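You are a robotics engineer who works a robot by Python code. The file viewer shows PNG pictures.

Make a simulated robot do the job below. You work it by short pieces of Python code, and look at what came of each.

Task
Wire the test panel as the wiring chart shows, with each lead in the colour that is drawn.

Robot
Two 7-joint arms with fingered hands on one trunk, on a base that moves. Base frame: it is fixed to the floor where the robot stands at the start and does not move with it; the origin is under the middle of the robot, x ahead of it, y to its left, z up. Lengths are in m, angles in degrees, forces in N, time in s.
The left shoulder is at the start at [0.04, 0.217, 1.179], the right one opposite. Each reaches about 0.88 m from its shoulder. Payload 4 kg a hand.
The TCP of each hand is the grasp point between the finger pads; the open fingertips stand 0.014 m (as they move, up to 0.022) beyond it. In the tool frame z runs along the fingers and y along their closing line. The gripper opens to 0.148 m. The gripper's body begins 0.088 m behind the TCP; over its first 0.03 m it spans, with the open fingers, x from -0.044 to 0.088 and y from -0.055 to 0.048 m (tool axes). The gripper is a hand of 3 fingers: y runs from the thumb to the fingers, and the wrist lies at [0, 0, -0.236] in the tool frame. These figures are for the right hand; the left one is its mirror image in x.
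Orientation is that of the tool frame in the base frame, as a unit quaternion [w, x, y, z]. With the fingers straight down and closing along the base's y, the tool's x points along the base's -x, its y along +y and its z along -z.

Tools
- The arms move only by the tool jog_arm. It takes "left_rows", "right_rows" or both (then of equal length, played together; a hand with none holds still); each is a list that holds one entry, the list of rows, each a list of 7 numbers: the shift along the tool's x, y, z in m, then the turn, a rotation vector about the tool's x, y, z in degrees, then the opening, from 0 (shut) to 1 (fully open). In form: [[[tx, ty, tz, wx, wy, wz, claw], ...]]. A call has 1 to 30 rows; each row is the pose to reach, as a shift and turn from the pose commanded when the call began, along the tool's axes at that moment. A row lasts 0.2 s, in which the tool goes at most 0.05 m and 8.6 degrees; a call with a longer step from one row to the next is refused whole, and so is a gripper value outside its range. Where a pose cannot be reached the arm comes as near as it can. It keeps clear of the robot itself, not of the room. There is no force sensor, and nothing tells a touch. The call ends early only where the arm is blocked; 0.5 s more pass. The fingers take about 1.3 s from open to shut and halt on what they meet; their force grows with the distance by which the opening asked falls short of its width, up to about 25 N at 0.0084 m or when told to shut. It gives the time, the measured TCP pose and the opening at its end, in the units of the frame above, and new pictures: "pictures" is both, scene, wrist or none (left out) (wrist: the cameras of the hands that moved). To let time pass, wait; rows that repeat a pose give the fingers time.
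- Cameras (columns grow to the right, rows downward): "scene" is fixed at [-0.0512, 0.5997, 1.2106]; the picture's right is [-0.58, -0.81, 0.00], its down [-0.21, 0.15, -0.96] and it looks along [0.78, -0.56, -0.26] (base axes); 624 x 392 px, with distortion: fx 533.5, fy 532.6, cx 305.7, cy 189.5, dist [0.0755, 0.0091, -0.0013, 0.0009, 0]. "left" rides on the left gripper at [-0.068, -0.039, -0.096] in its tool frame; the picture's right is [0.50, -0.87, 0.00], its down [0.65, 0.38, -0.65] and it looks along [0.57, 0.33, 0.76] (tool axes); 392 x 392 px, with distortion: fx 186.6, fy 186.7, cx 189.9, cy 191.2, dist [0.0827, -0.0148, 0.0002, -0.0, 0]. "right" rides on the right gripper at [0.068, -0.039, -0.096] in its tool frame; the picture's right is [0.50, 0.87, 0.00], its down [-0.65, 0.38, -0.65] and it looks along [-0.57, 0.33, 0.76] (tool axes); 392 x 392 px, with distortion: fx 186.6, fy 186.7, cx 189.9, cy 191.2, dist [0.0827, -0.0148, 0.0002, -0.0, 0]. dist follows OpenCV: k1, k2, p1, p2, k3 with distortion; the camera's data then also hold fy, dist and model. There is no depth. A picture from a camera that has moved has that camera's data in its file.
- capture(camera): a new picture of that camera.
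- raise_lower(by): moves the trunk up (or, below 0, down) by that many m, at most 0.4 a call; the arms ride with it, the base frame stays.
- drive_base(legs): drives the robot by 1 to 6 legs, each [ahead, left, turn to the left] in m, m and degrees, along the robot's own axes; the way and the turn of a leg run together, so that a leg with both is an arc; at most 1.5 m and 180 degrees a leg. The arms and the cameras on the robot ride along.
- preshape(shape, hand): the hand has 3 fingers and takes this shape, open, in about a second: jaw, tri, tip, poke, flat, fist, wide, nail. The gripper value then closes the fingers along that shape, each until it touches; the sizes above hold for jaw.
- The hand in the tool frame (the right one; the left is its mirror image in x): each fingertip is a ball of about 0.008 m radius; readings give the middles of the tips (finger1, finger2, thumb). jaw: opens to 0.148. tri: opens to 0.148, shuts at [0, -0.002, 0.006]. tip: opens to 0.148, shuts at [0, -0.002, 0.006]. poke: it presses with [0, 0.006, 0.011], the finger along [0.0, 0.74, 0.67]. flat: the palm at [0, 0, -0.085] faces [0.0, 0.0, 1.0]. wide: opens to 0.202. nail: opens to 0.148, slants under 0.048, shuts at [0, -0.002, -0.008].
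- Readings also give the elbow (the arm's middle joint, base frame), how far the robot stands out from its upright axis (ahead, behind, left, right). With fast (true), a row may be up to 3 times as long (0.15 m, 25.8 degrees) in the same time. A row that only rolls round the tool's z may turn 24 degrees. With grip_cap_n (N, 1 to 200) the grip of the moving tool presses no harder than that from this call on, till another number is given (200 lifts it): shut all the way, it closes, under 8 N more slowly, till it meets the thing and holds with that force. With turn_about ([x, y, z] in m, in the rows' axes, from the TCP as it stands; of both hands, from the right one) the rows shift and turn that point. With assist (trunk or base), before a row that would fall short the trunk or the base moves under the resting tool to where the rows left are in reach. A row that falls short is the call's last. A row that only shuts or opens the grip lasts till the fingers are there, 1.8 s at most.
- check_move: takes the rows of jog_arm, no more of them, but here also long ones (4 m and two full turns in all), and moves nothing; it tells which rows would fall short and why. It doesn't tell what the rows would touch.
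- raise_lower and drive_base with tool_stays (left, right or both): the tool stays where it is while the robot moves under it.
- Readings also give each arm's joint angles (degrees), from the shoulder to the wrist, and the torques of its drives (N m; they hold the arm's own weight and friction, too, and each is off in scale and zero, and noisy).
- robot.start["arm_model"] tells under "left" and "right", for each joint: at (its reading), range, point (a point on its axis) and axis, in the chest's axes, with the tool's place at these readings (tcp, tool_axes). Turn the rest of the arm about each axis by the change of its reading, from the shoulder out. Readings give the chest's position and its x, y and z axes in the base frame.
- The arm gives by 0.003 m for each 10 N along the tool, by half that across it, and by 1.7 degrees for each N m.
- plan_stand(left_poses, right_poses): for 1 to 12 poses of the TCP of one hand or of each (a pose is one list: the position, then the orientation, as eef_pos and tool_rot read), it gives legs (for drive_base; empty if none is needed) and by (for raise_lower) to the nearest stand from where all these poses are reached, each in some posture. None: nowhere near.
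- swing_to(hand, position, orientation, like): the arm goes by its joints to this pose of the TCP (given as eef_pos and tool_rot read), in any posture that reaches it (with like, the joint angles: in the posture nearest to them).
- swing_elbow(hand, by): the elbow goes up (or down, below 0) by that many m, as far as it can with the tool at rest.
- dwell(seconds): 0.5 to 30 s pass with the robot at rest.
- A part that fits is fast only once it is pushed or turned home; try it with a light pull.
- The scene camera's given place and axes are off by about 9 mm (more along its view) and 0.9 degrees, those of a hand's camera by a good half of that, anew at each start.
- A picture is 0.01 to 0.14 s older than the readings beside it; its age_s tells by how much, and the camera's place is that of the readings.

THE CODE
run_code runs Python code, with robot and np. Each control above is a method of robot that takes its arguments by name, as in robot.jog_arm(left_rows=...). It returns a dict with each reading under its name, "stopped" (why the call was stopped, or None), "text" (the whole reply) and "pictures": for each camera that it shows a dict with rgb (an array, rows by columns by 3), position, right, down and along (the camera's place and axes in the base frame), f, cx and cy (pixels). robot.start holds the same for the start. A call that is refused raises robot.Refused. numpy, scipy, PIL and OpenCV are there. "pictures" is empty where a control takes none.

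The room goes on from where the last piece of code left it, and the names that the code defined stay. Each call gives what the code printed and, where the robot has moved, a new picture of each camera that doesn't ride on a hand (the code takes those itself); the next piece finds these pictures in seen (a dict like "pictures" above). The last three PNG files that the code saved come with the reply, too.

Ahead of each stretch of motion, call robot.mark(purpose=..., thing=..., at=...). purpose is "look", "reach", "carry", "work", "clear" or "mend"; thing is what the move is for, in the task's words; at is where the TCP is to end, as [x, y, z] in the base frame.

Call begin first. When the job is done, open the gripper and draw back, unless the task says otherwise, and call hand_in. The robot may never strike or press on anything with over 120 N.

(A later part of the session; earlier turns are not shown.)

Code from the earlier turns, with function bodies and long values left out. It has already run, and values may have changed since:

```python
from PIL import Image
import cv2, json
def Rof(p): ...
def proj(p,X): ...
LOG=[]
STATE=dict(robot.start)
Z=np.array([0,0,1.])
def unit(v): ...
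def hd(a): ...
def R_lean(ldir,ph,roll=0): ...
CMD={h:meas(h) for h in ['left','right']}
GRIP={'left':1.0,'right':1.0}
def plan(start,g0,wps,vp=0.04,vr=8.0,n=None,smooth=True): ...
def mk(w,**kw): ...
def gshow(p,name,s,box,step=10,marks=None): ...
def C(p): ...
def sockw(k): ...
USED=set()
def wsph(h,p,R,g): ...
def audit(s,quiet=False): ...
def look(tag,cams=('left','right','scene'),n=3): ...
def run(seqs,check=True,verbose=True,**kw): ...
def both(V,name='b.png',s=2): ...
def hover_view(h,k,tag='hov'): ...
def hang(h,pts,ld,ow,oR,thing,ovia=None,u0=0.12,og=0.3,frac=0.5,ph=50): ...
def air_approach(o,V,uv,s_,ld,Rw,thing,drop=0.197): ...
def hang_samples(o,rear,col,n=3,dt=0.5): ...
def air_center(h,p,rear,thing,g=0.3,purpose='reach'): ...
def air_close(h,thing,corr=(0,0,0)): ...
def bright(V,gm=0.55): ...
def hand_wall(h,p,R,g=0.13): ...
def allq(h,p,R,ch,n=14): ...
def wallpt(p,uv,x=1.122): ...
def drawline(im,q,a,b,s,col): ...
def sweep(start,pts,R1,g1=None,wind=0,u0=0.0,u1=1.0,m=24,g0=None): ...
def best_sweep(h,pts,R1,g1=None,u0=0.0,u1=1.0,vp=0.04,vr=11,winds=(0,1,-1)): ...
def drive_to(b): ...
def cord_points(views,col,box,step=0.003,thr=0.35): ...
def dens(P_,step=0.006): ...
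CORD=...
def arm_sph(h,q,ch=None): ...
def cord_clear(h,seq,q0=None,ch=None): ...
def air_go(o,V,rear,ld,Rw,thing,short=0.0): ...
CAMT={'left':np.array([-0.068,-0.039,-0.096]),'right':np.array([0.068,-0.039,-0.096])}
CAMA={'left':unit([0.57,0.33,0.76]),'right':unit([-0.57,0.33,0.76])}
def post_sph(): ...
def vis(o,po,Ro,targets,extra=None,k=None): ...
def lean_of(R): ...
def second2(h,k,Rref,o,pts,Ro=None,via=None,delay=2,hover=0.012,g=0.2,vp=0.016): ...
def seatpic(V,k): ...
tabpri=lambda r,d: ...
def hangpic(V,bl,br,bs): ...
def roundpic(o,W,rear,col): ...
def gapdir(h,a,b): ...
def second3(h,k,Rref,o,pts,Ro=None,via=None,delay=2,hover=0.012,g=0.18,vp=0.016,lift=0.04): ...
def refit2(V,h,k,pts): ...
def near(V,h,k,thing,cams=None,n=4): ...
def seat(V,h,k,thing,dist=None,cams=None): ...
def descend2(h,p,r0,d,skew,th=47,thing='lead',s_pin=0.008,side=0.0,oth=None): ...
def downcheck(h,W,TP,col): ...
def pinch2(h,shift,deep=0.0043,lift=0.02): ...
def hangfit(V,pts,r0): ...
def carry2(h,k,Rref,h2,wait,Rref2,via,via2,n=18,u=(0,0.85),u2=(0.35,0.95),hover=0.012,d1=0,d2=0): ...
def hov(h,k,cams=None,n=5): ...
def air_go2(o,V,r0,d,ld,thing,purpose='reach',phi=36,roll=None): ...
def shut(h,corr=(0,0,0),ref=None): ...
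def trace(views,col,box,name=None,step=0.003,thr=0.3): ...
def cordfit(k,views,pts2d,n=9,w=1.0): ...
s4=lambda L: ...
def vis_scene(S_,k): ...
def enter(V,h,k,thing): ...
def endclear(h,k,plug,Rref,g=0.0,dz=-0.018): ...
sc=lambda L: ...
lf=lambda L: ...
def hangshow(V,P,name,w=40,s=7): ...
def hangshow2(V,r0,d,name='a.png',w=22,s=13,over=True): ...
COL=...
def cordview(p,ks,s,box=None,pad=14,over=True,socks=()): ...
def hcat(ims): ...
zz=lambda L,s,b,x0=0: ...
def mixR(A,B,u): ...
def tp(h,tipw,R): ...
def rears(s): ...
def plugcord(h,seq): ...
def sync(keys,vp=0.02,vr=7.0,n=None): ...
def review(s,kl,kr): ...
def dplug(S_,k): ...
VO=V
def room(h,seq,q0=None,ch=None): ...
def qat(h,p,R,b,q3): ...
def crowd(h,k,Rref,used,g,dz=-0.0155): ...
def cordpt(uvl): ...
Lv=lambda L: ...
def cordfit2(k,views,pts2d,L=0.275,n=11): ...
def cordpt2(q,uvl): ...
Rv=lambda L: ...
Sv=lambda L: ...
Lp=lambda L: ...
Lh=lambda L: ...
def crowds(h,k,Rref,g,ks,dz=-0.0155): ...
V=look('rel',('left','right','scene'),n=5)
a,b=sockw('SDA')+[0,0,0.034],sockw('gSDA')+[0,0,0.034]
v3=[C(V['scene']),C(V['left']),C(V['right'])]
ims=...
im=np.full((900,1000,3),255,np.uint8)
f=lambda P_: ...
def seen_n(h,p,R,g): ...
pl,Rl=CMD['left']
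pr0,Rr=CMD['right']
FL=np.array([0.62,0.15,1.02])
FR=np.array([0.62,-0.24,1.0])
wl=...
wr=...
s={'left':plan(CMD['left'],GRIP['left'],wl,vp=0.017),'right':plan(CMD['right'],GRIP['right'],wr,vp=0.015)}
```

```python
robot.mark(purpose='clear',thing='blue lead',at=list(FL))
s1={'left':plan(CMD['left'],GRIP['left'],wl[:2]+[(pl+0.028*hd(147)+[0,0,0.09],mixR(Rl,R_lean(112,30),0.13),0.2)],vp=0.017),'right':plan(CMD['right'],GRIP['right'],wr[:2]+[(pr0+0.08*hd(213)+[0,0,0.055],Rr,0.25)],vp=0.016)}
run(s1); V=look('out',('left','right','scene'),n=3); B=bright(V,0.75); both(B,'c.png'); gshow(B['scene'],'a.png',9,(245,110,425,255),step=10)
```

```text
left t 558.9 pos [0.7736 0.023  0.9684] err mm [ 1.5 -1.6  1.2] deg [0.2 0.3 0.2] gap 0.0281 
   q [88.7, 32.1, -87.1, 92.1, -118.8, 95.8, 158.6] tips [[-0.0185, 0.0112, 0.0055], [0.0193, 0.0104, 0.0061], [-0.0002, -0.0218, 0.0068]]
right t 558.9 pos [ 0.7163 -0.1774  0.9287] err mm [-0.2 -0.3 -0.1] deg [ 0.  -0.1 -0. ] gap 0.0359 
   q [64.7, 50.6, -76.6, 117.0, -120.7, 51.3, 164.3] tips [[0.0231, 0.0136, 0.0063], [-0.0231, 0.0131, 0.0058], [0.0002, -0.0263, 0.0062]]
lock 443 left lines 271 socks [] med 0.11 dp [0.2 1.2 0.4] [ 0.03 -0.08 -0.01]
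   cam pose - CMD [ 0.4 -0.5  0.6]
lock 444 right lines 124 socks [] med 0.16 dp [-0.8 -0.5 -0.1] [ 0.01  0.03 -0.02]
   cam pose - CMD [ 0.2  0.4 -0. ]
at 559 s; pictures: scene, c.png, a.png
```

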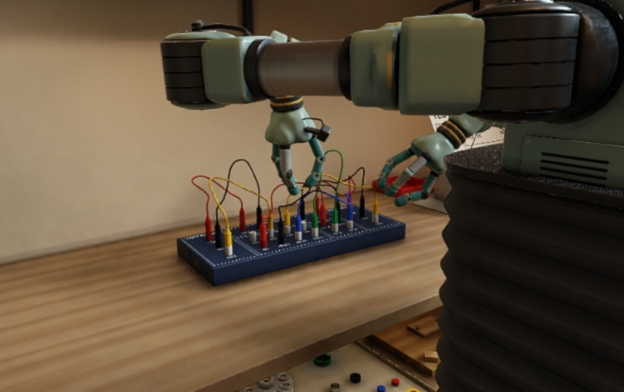

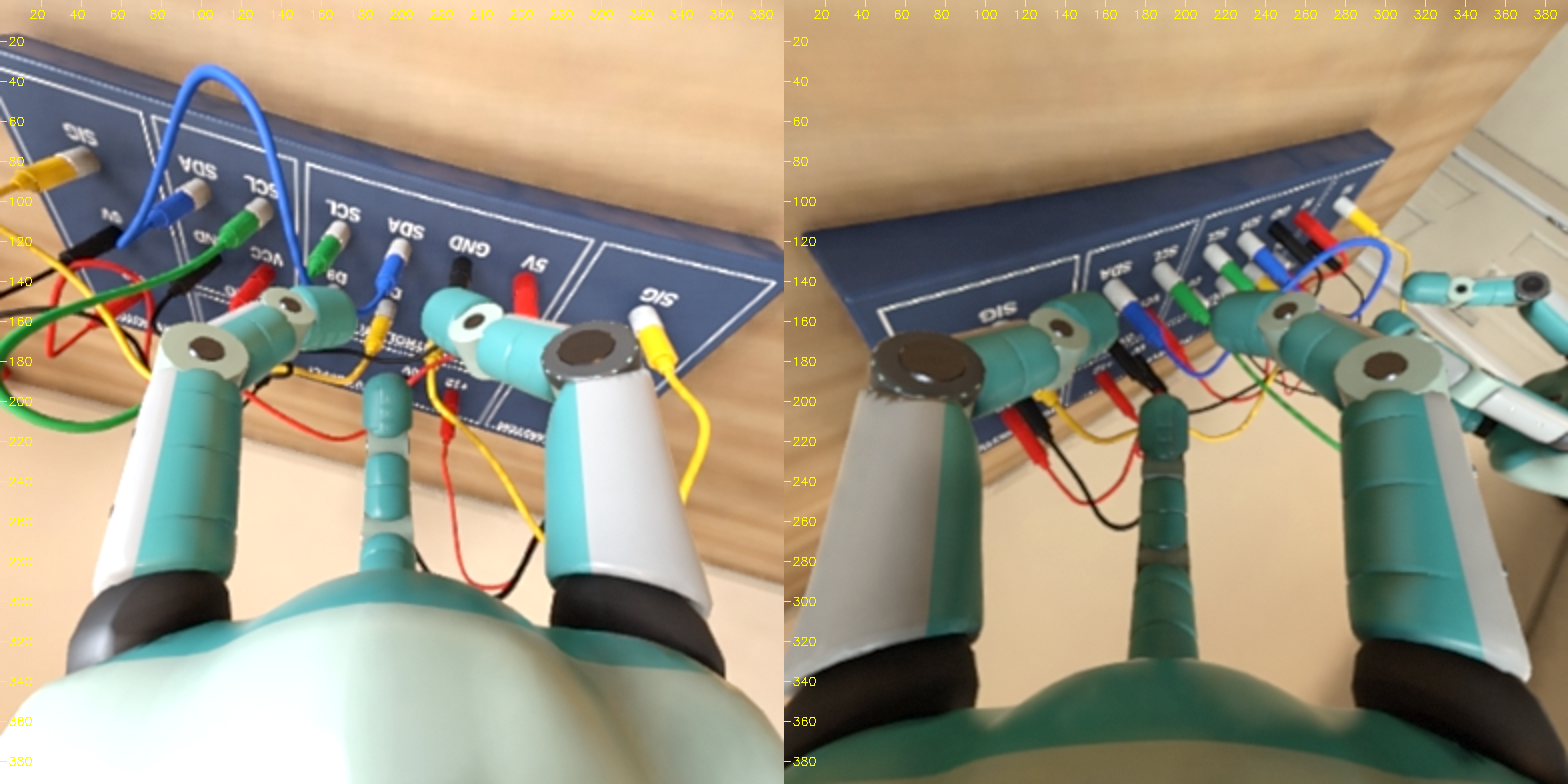

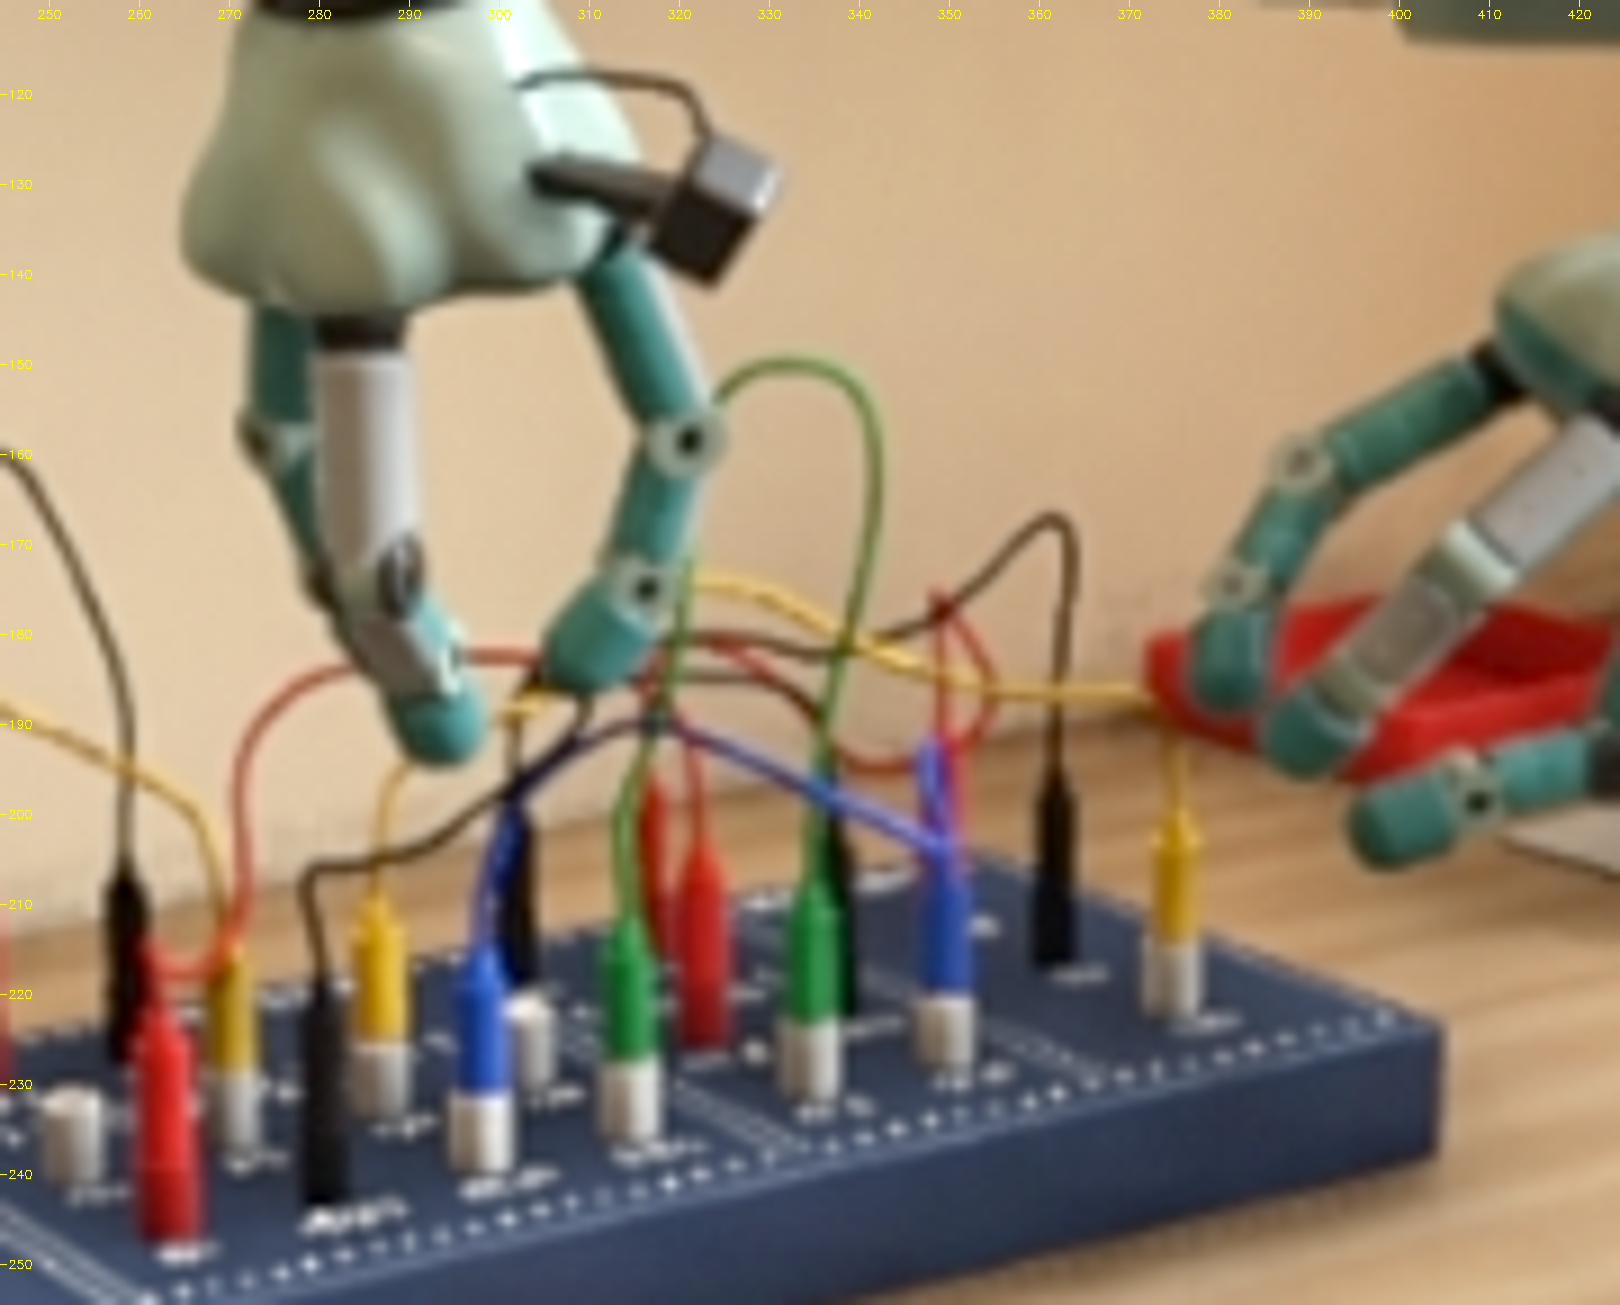

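```python
s=mk({'left':wl[3:],'right':[(pr0+0.125*hd(212)+[0,0,0.087],Rr,0.55),(FR,R_lean(248,40),1.0)]},vp=0.025); audit(s)
for h in s: cord_clear(h,s[h])
robot.mark(purpose='clear',thing='test panel',at=list(FL)); run(s)
VF=look('final',('left','right','scene'),n=8); B=bright(VF,0.8); both(B,'c.png'); gshow(B['scene'],'a.png',8,(185,135,410,290),step=10)
```

```text
rows 11 hand-hand 0.152 at 0 tcp sep max 0.391
  left env (0.0695, 'GND', 0) ik 0.0 [  76.   72.  -68.  128. -105.   84.  143.]
  right env (0.0559, 'Rsig', 0) ik 0.0 [  52.   60.  -46.  135. -119.   83.  155.]
left cords {'redL': (0.128, 0, 3), 'blkL': (0.072, 0, 6), 'redR': (0.152, 0, 10), 'blkR': (0.145, 0, 12), 'yelL': (0.064, 0, 1), 'yelR': (0.072, 0, 0), 'redM': (0.062, 0, 0), 'blkM': (0.042, 0, 0), 'grn': (0.056, 0, 12), 'blu': (0.046, 0, 9)}
right cords {'redL': (0.295, 0, 9), 'blkL': (0.261, 0, 9), 'redR': (0.062, 0, 9), 'blkR': (0.072, 0, 13), 'yelL': (0.241, 0, 9), 'yelR': (0.039, 0, 11), 'redM': (0.127, 0, 9), 'blkM': (0.104, 0, 9), 'grn': (0.09, 0, 9), 'blu': (0.065, 0, 9)}
left t 561.6 pos [0.6226 0.1477 1.0224] err mm [ 2.6 -2.3  2.4] deg [0.1 0.6 0.1] gap 0.1404 
   q [81.5, 72.5, -73.6, 128.1, -103.7, 81.9, 143.4] tips [[-0.0701, 0.0404, 0.0067], [0.0715, 0.0409, 0.006], [0.0, -0.0812, 0.0061]]
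right t 561.6 pos [ 0.6195 -0.2394  1.0006] err mm [-0.5  0.6  0.6] deg [ 0.1 -0.2 -0.1] gap 0.1453 
   q [74.1, 65.7, -74.9, 135.5, -112.4, 64.1, 163.6] tips [[0.0713, 0.041, 0.0053], [-0.0711, 0.0413, 0.0059], [0.0005, -0.081, 0.0061]]
lock 446 left lines 182 socks ['D3'] med 0.11 dp [-0.2  1.3 -0.1] [0.03 0.02 0.06]
   cam pose - CMD [ 2.  -0.8  1. ]
lock 447 right lines 125 socks ['D3', 'D9'] med 0.14 dp [-0.5  1.  -0.7] [0.04 0.03 0.19]
   cam pose - CMD [-0.1  0.9 -1.7]
at 562 s; pictures: scene, c.png, a.png
```

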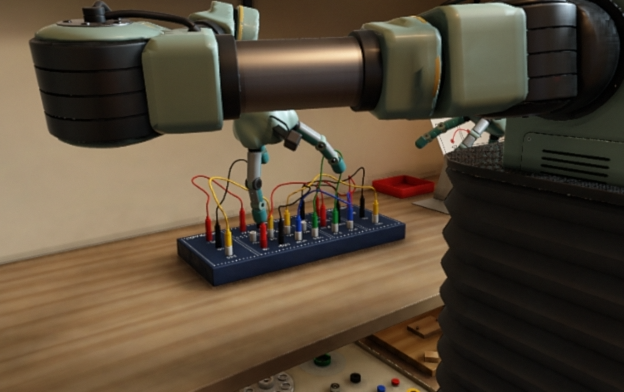

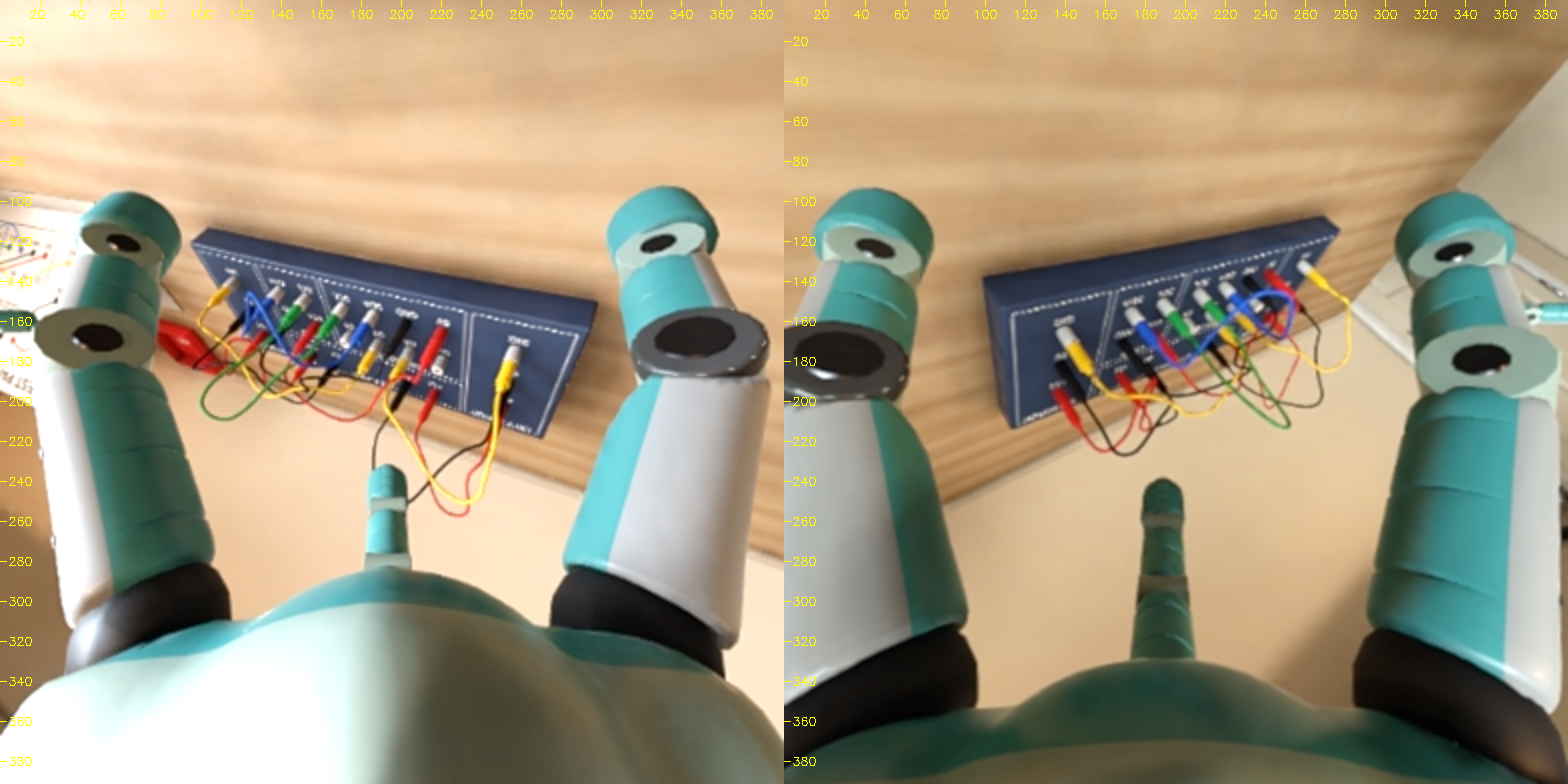

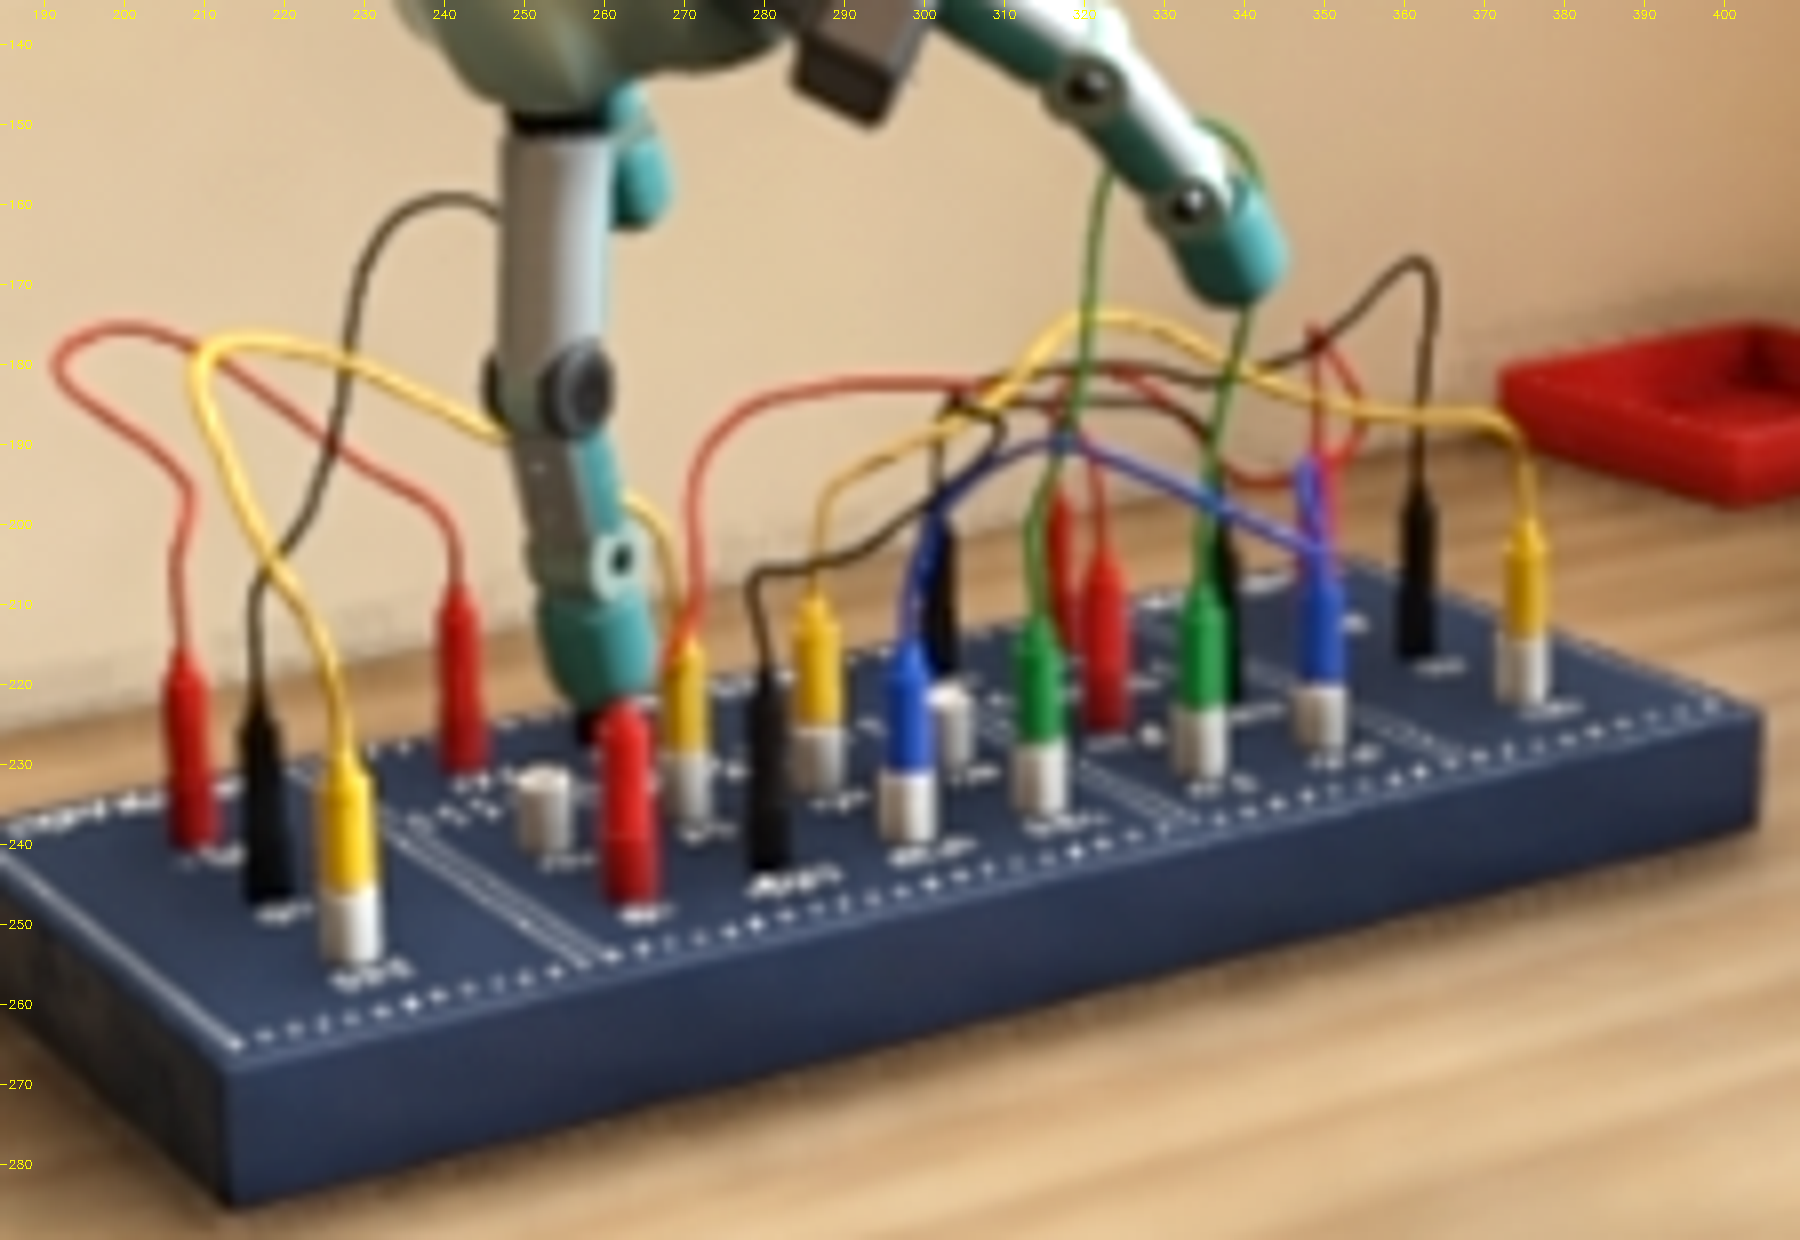

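```python
byid={p['id']:p for p in LOG}; S445=byid[445]; tiles=[]
def tile(p,k,size=230):
    q=C(p); w=sockw(k); r0=w+[0,0,0.026]; uv=proj(q,[w-[0,0,0.018],w+[0,0,0.036]]); m=uv.mean(0); hw=int(np.abs(uv[0]-uv[1]).max()/2+3); s_=max(size//(2*hw),1)
    box=(int(m[0])-hw,int(m[1])-hw,int(m[0])+hw,int(m[1])+hw); im=gshow(bright({'a':p},0.65)['a'],None,s_,box,step=1000)
    for z,r in ((0,0.0075),(0.026,0.0075),(0.033,0.005)):
        for sg in (-1,1):
            u=proj(q,[w+[0,0,z]+sg*r*unit(np.cross(Z,w-q['position'])),w+[0,0,z]+sg*(r+0.005)*unit(np.cross(Z,w-q['position']))]); u=((u-box[:2]+0.5)*s_).astype(int); cv2.line(im,tuple(map(int,u[0])),tuple(map(int,u[1])),(0,255,255),1)
    can=np.zeros((size,size,3),np.uint8); can[:im.shape[0],:im.shape[1]]=im[:size,:size]; cv2.putText(can,k,(4,size-6),0,0.55,(255,255,255),2); return can
ks=sorted(USED); print(len(ks),ks)
T=[tile(S445,k,330) for k in ks]; Image.fromarray(np.vstack([np.hstack(T[i:i+5]) for i in range(0,20,5)])).save('a.png')
# chart
best=None; Pc=np.array([0.80,-0.58,0.93])
for p in LOG:
    if p['cam']=='scene': continue
    q=C(p); c=(Pc-q['position'])@Rof(q)
    if c[2]>0.05 and np.hypot(*c[:2])/c[2]<0.8: print((p['id'],p['cam'],p.get('tag'),round(float(np.linalg.norm(c)),2)),end=' ') if np.linalg.norm(c)<0.42 else None
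gshow(bright(VO,0.9)['scene'],'b.png',9,(420,95,540,225),step=1000)
```

```text
20 ['5V', 'D5', 'D6', 'GND', 'L0', 'L12', 'Lsig', 'R0', 'R12', 'Rsig', 'S0L', 'S0R', 'S12L', 'S12R', 'SCL', 'SDA', 'gG', 'gSCL', 'gSDA', 'gV']
(351, 'right', 'hangchk', 0.39)
at 562 s; pictures: a.png, b.png
```

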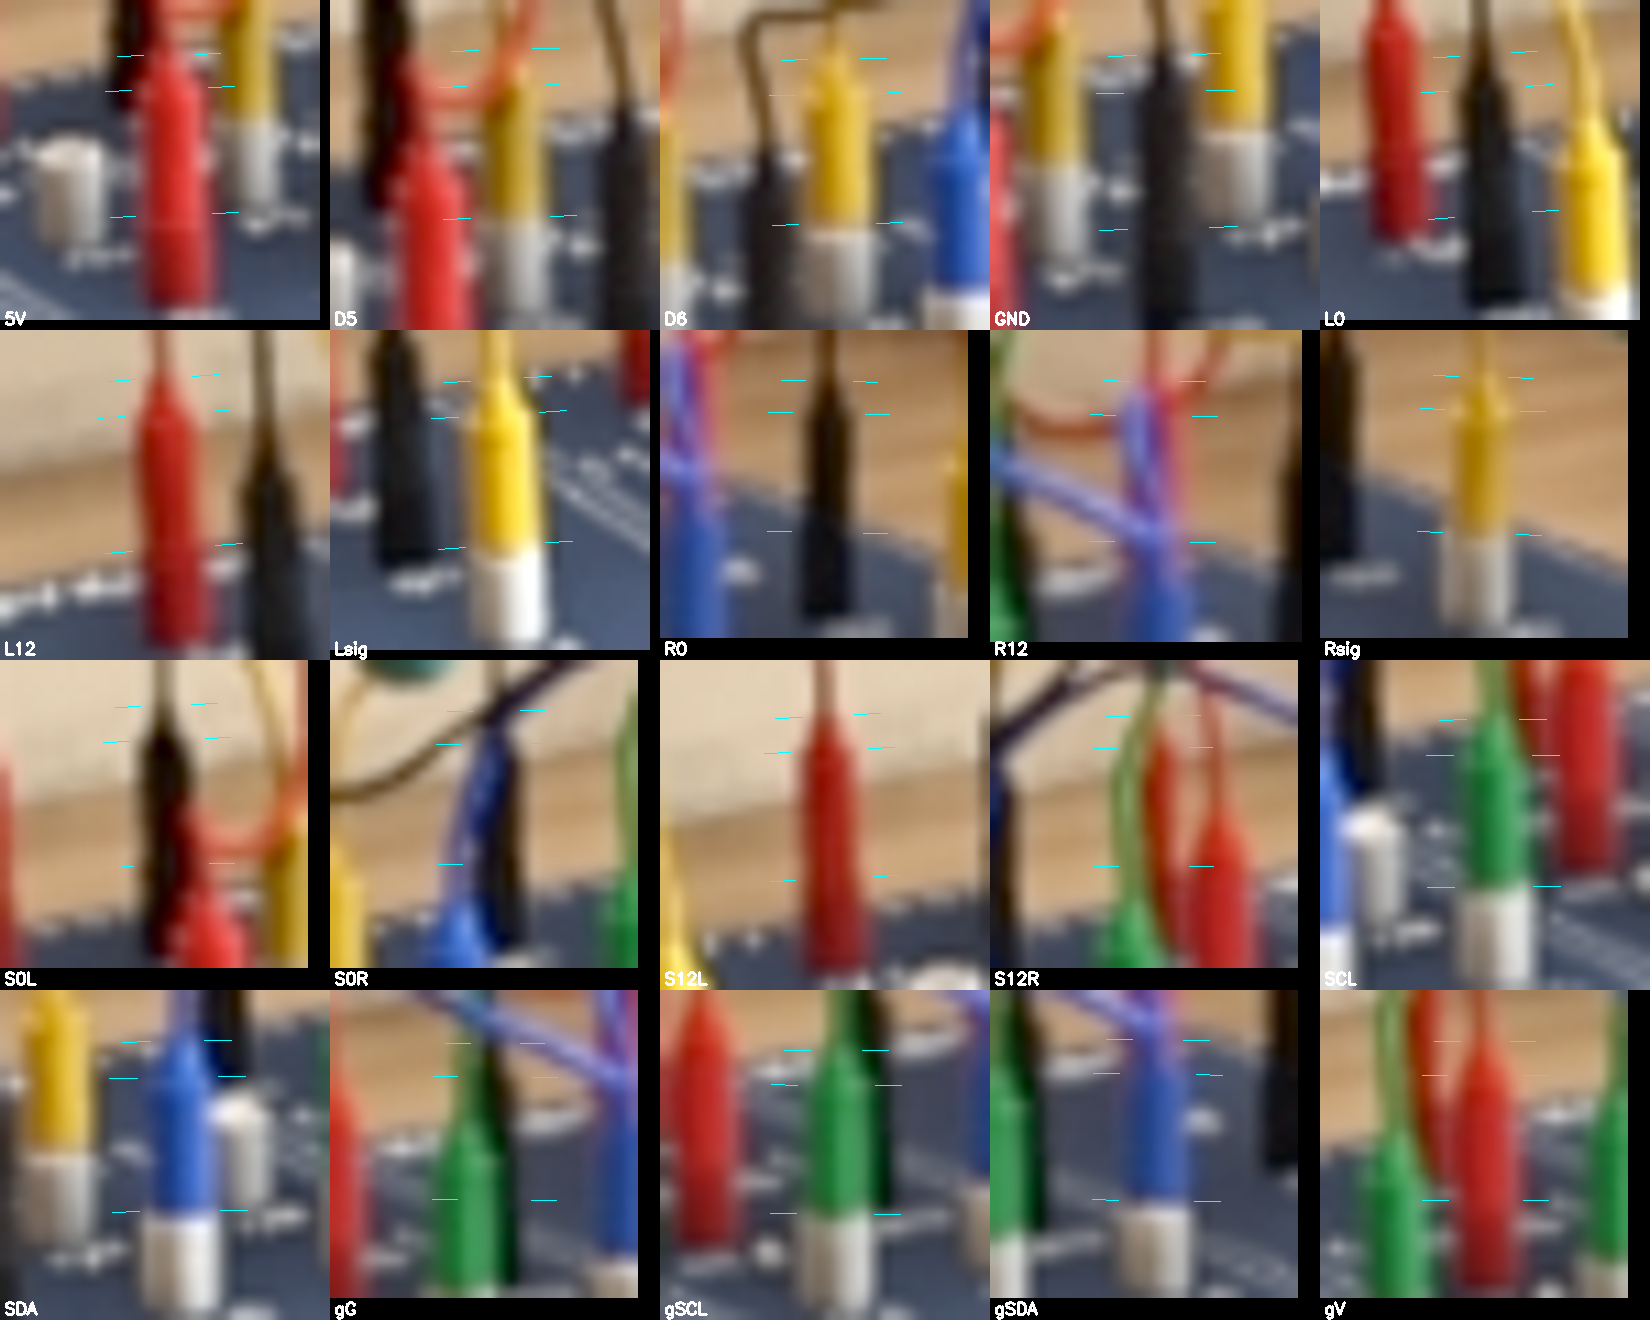

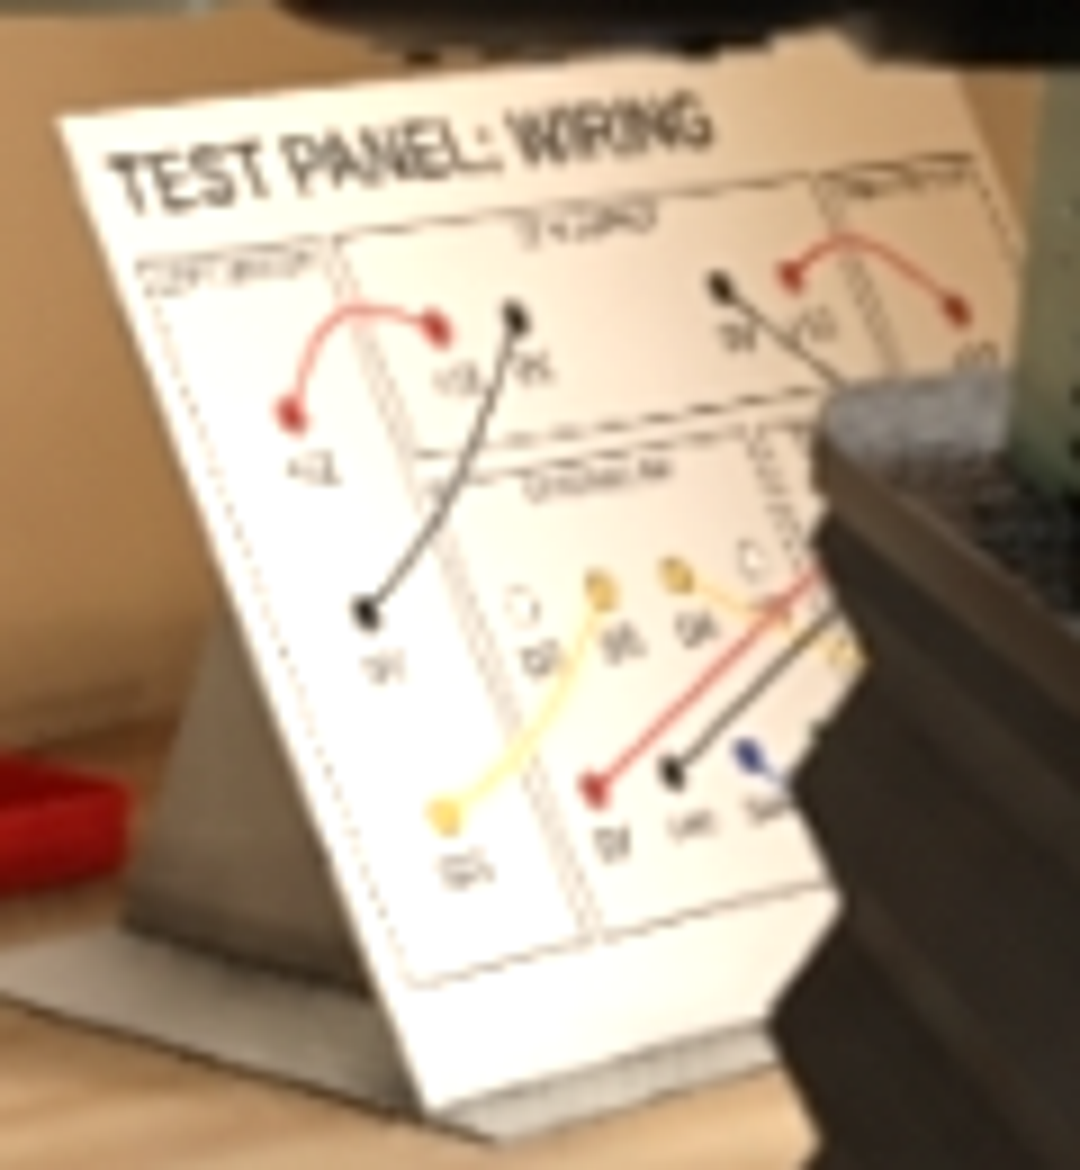

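```python
T=[tile(byid[i],k,330) for i in (447,443,444) for k in ('gG','R12','S0R','S12R','gV')]
Image.fromarray(np.vstack([np.hstack(T[i:i+5]) for i in range(0,15,5)])).save('a.png')
s0=robot.start['pictures']['scene']['rgb']; print([(p['id'],p['cam'],p.get('tag')) for p in LOG[:12]])
Image.fromarray(np.vstack([s0,VF['scene']['rgb']])).save('c.png')
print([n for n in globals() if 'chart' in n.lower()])
import glob; print(glob.glob('*.png'))
```

```text
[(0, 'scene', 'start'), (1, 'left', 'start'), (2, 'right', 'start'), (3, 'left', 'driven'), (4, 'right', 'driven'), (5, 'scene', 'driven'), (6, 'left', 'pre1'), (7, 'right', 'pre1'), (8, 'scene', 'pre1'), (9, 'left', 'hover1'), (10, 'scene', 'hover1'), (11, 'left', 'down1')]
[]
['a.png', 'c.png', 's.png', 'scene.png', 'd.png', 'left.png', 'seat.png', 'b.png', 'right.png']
at 562 s; pictures: a.png, c.png
```

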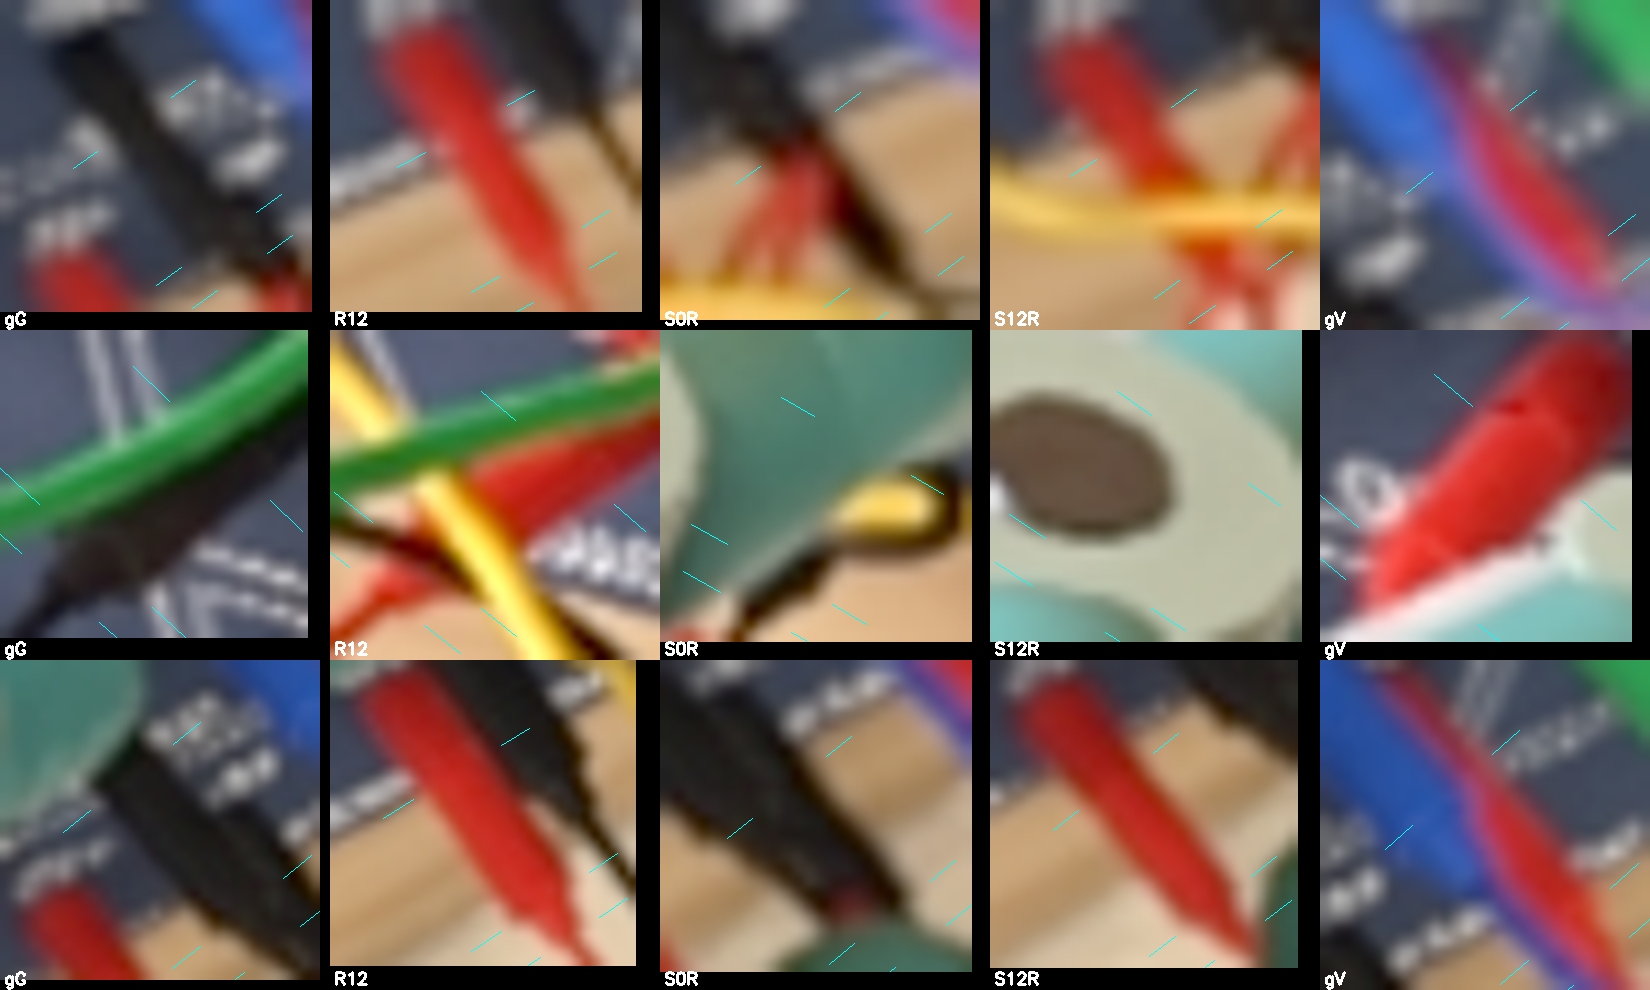

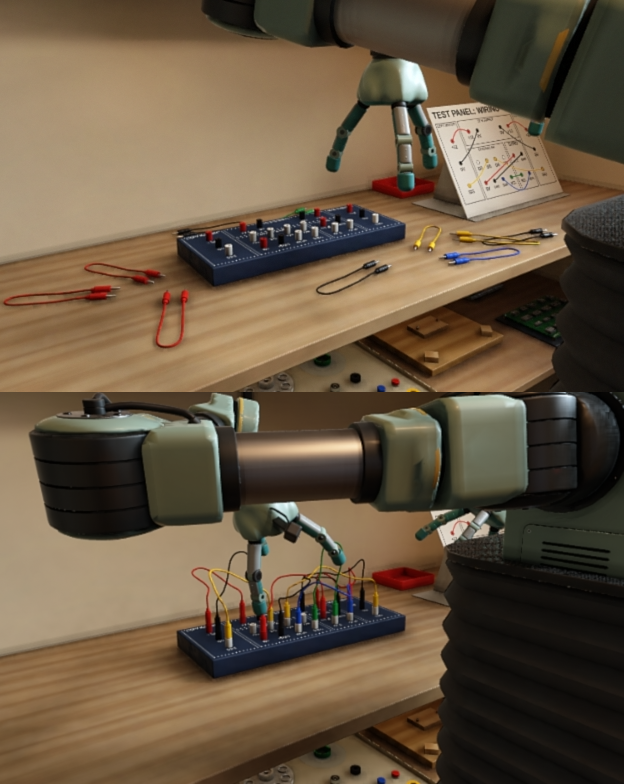

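```python
gshow(byid[0],'a.png',10,(420,95,575,225),step=1000); print(STATE['left_finger_gap'],STATE['right_finger_gap'])
```

```text
0.1404 0.1453
at 562 s; pictures: a.png
```

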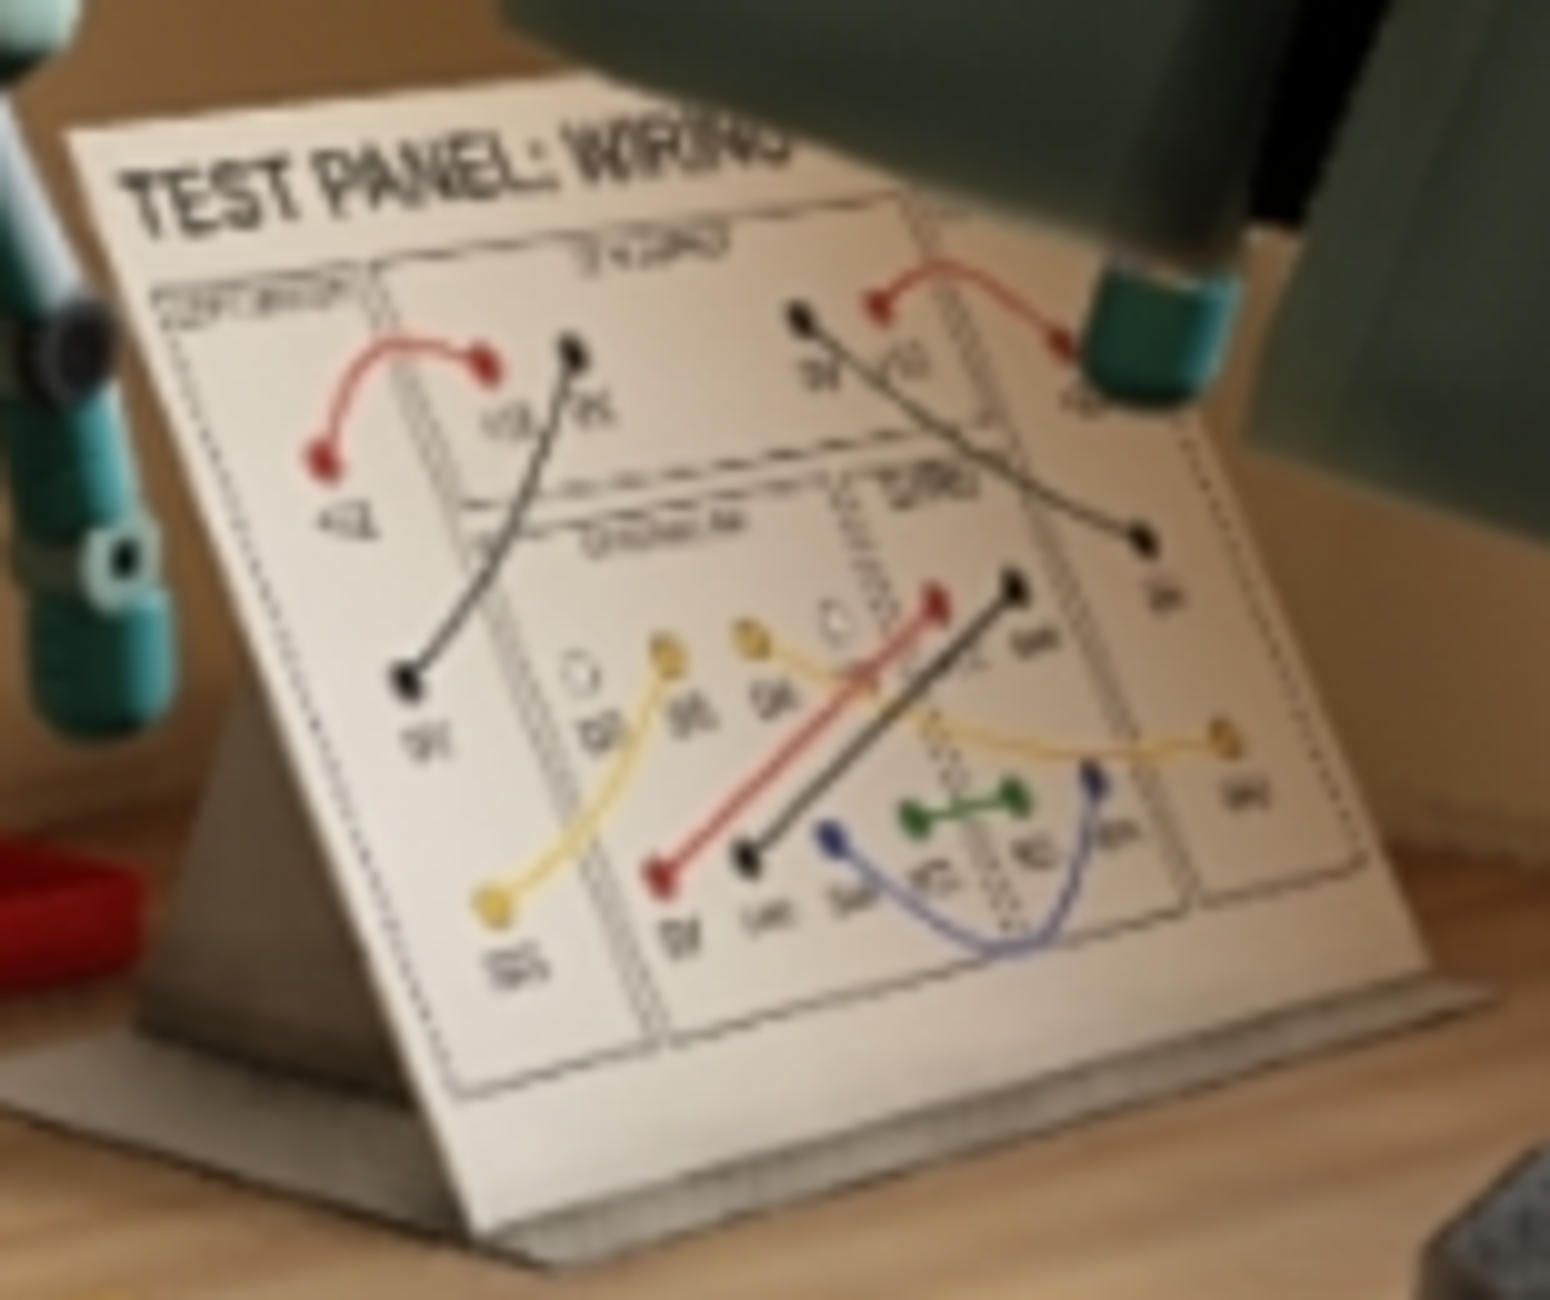

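Request:
hand_in()

```text
Handed in.
```

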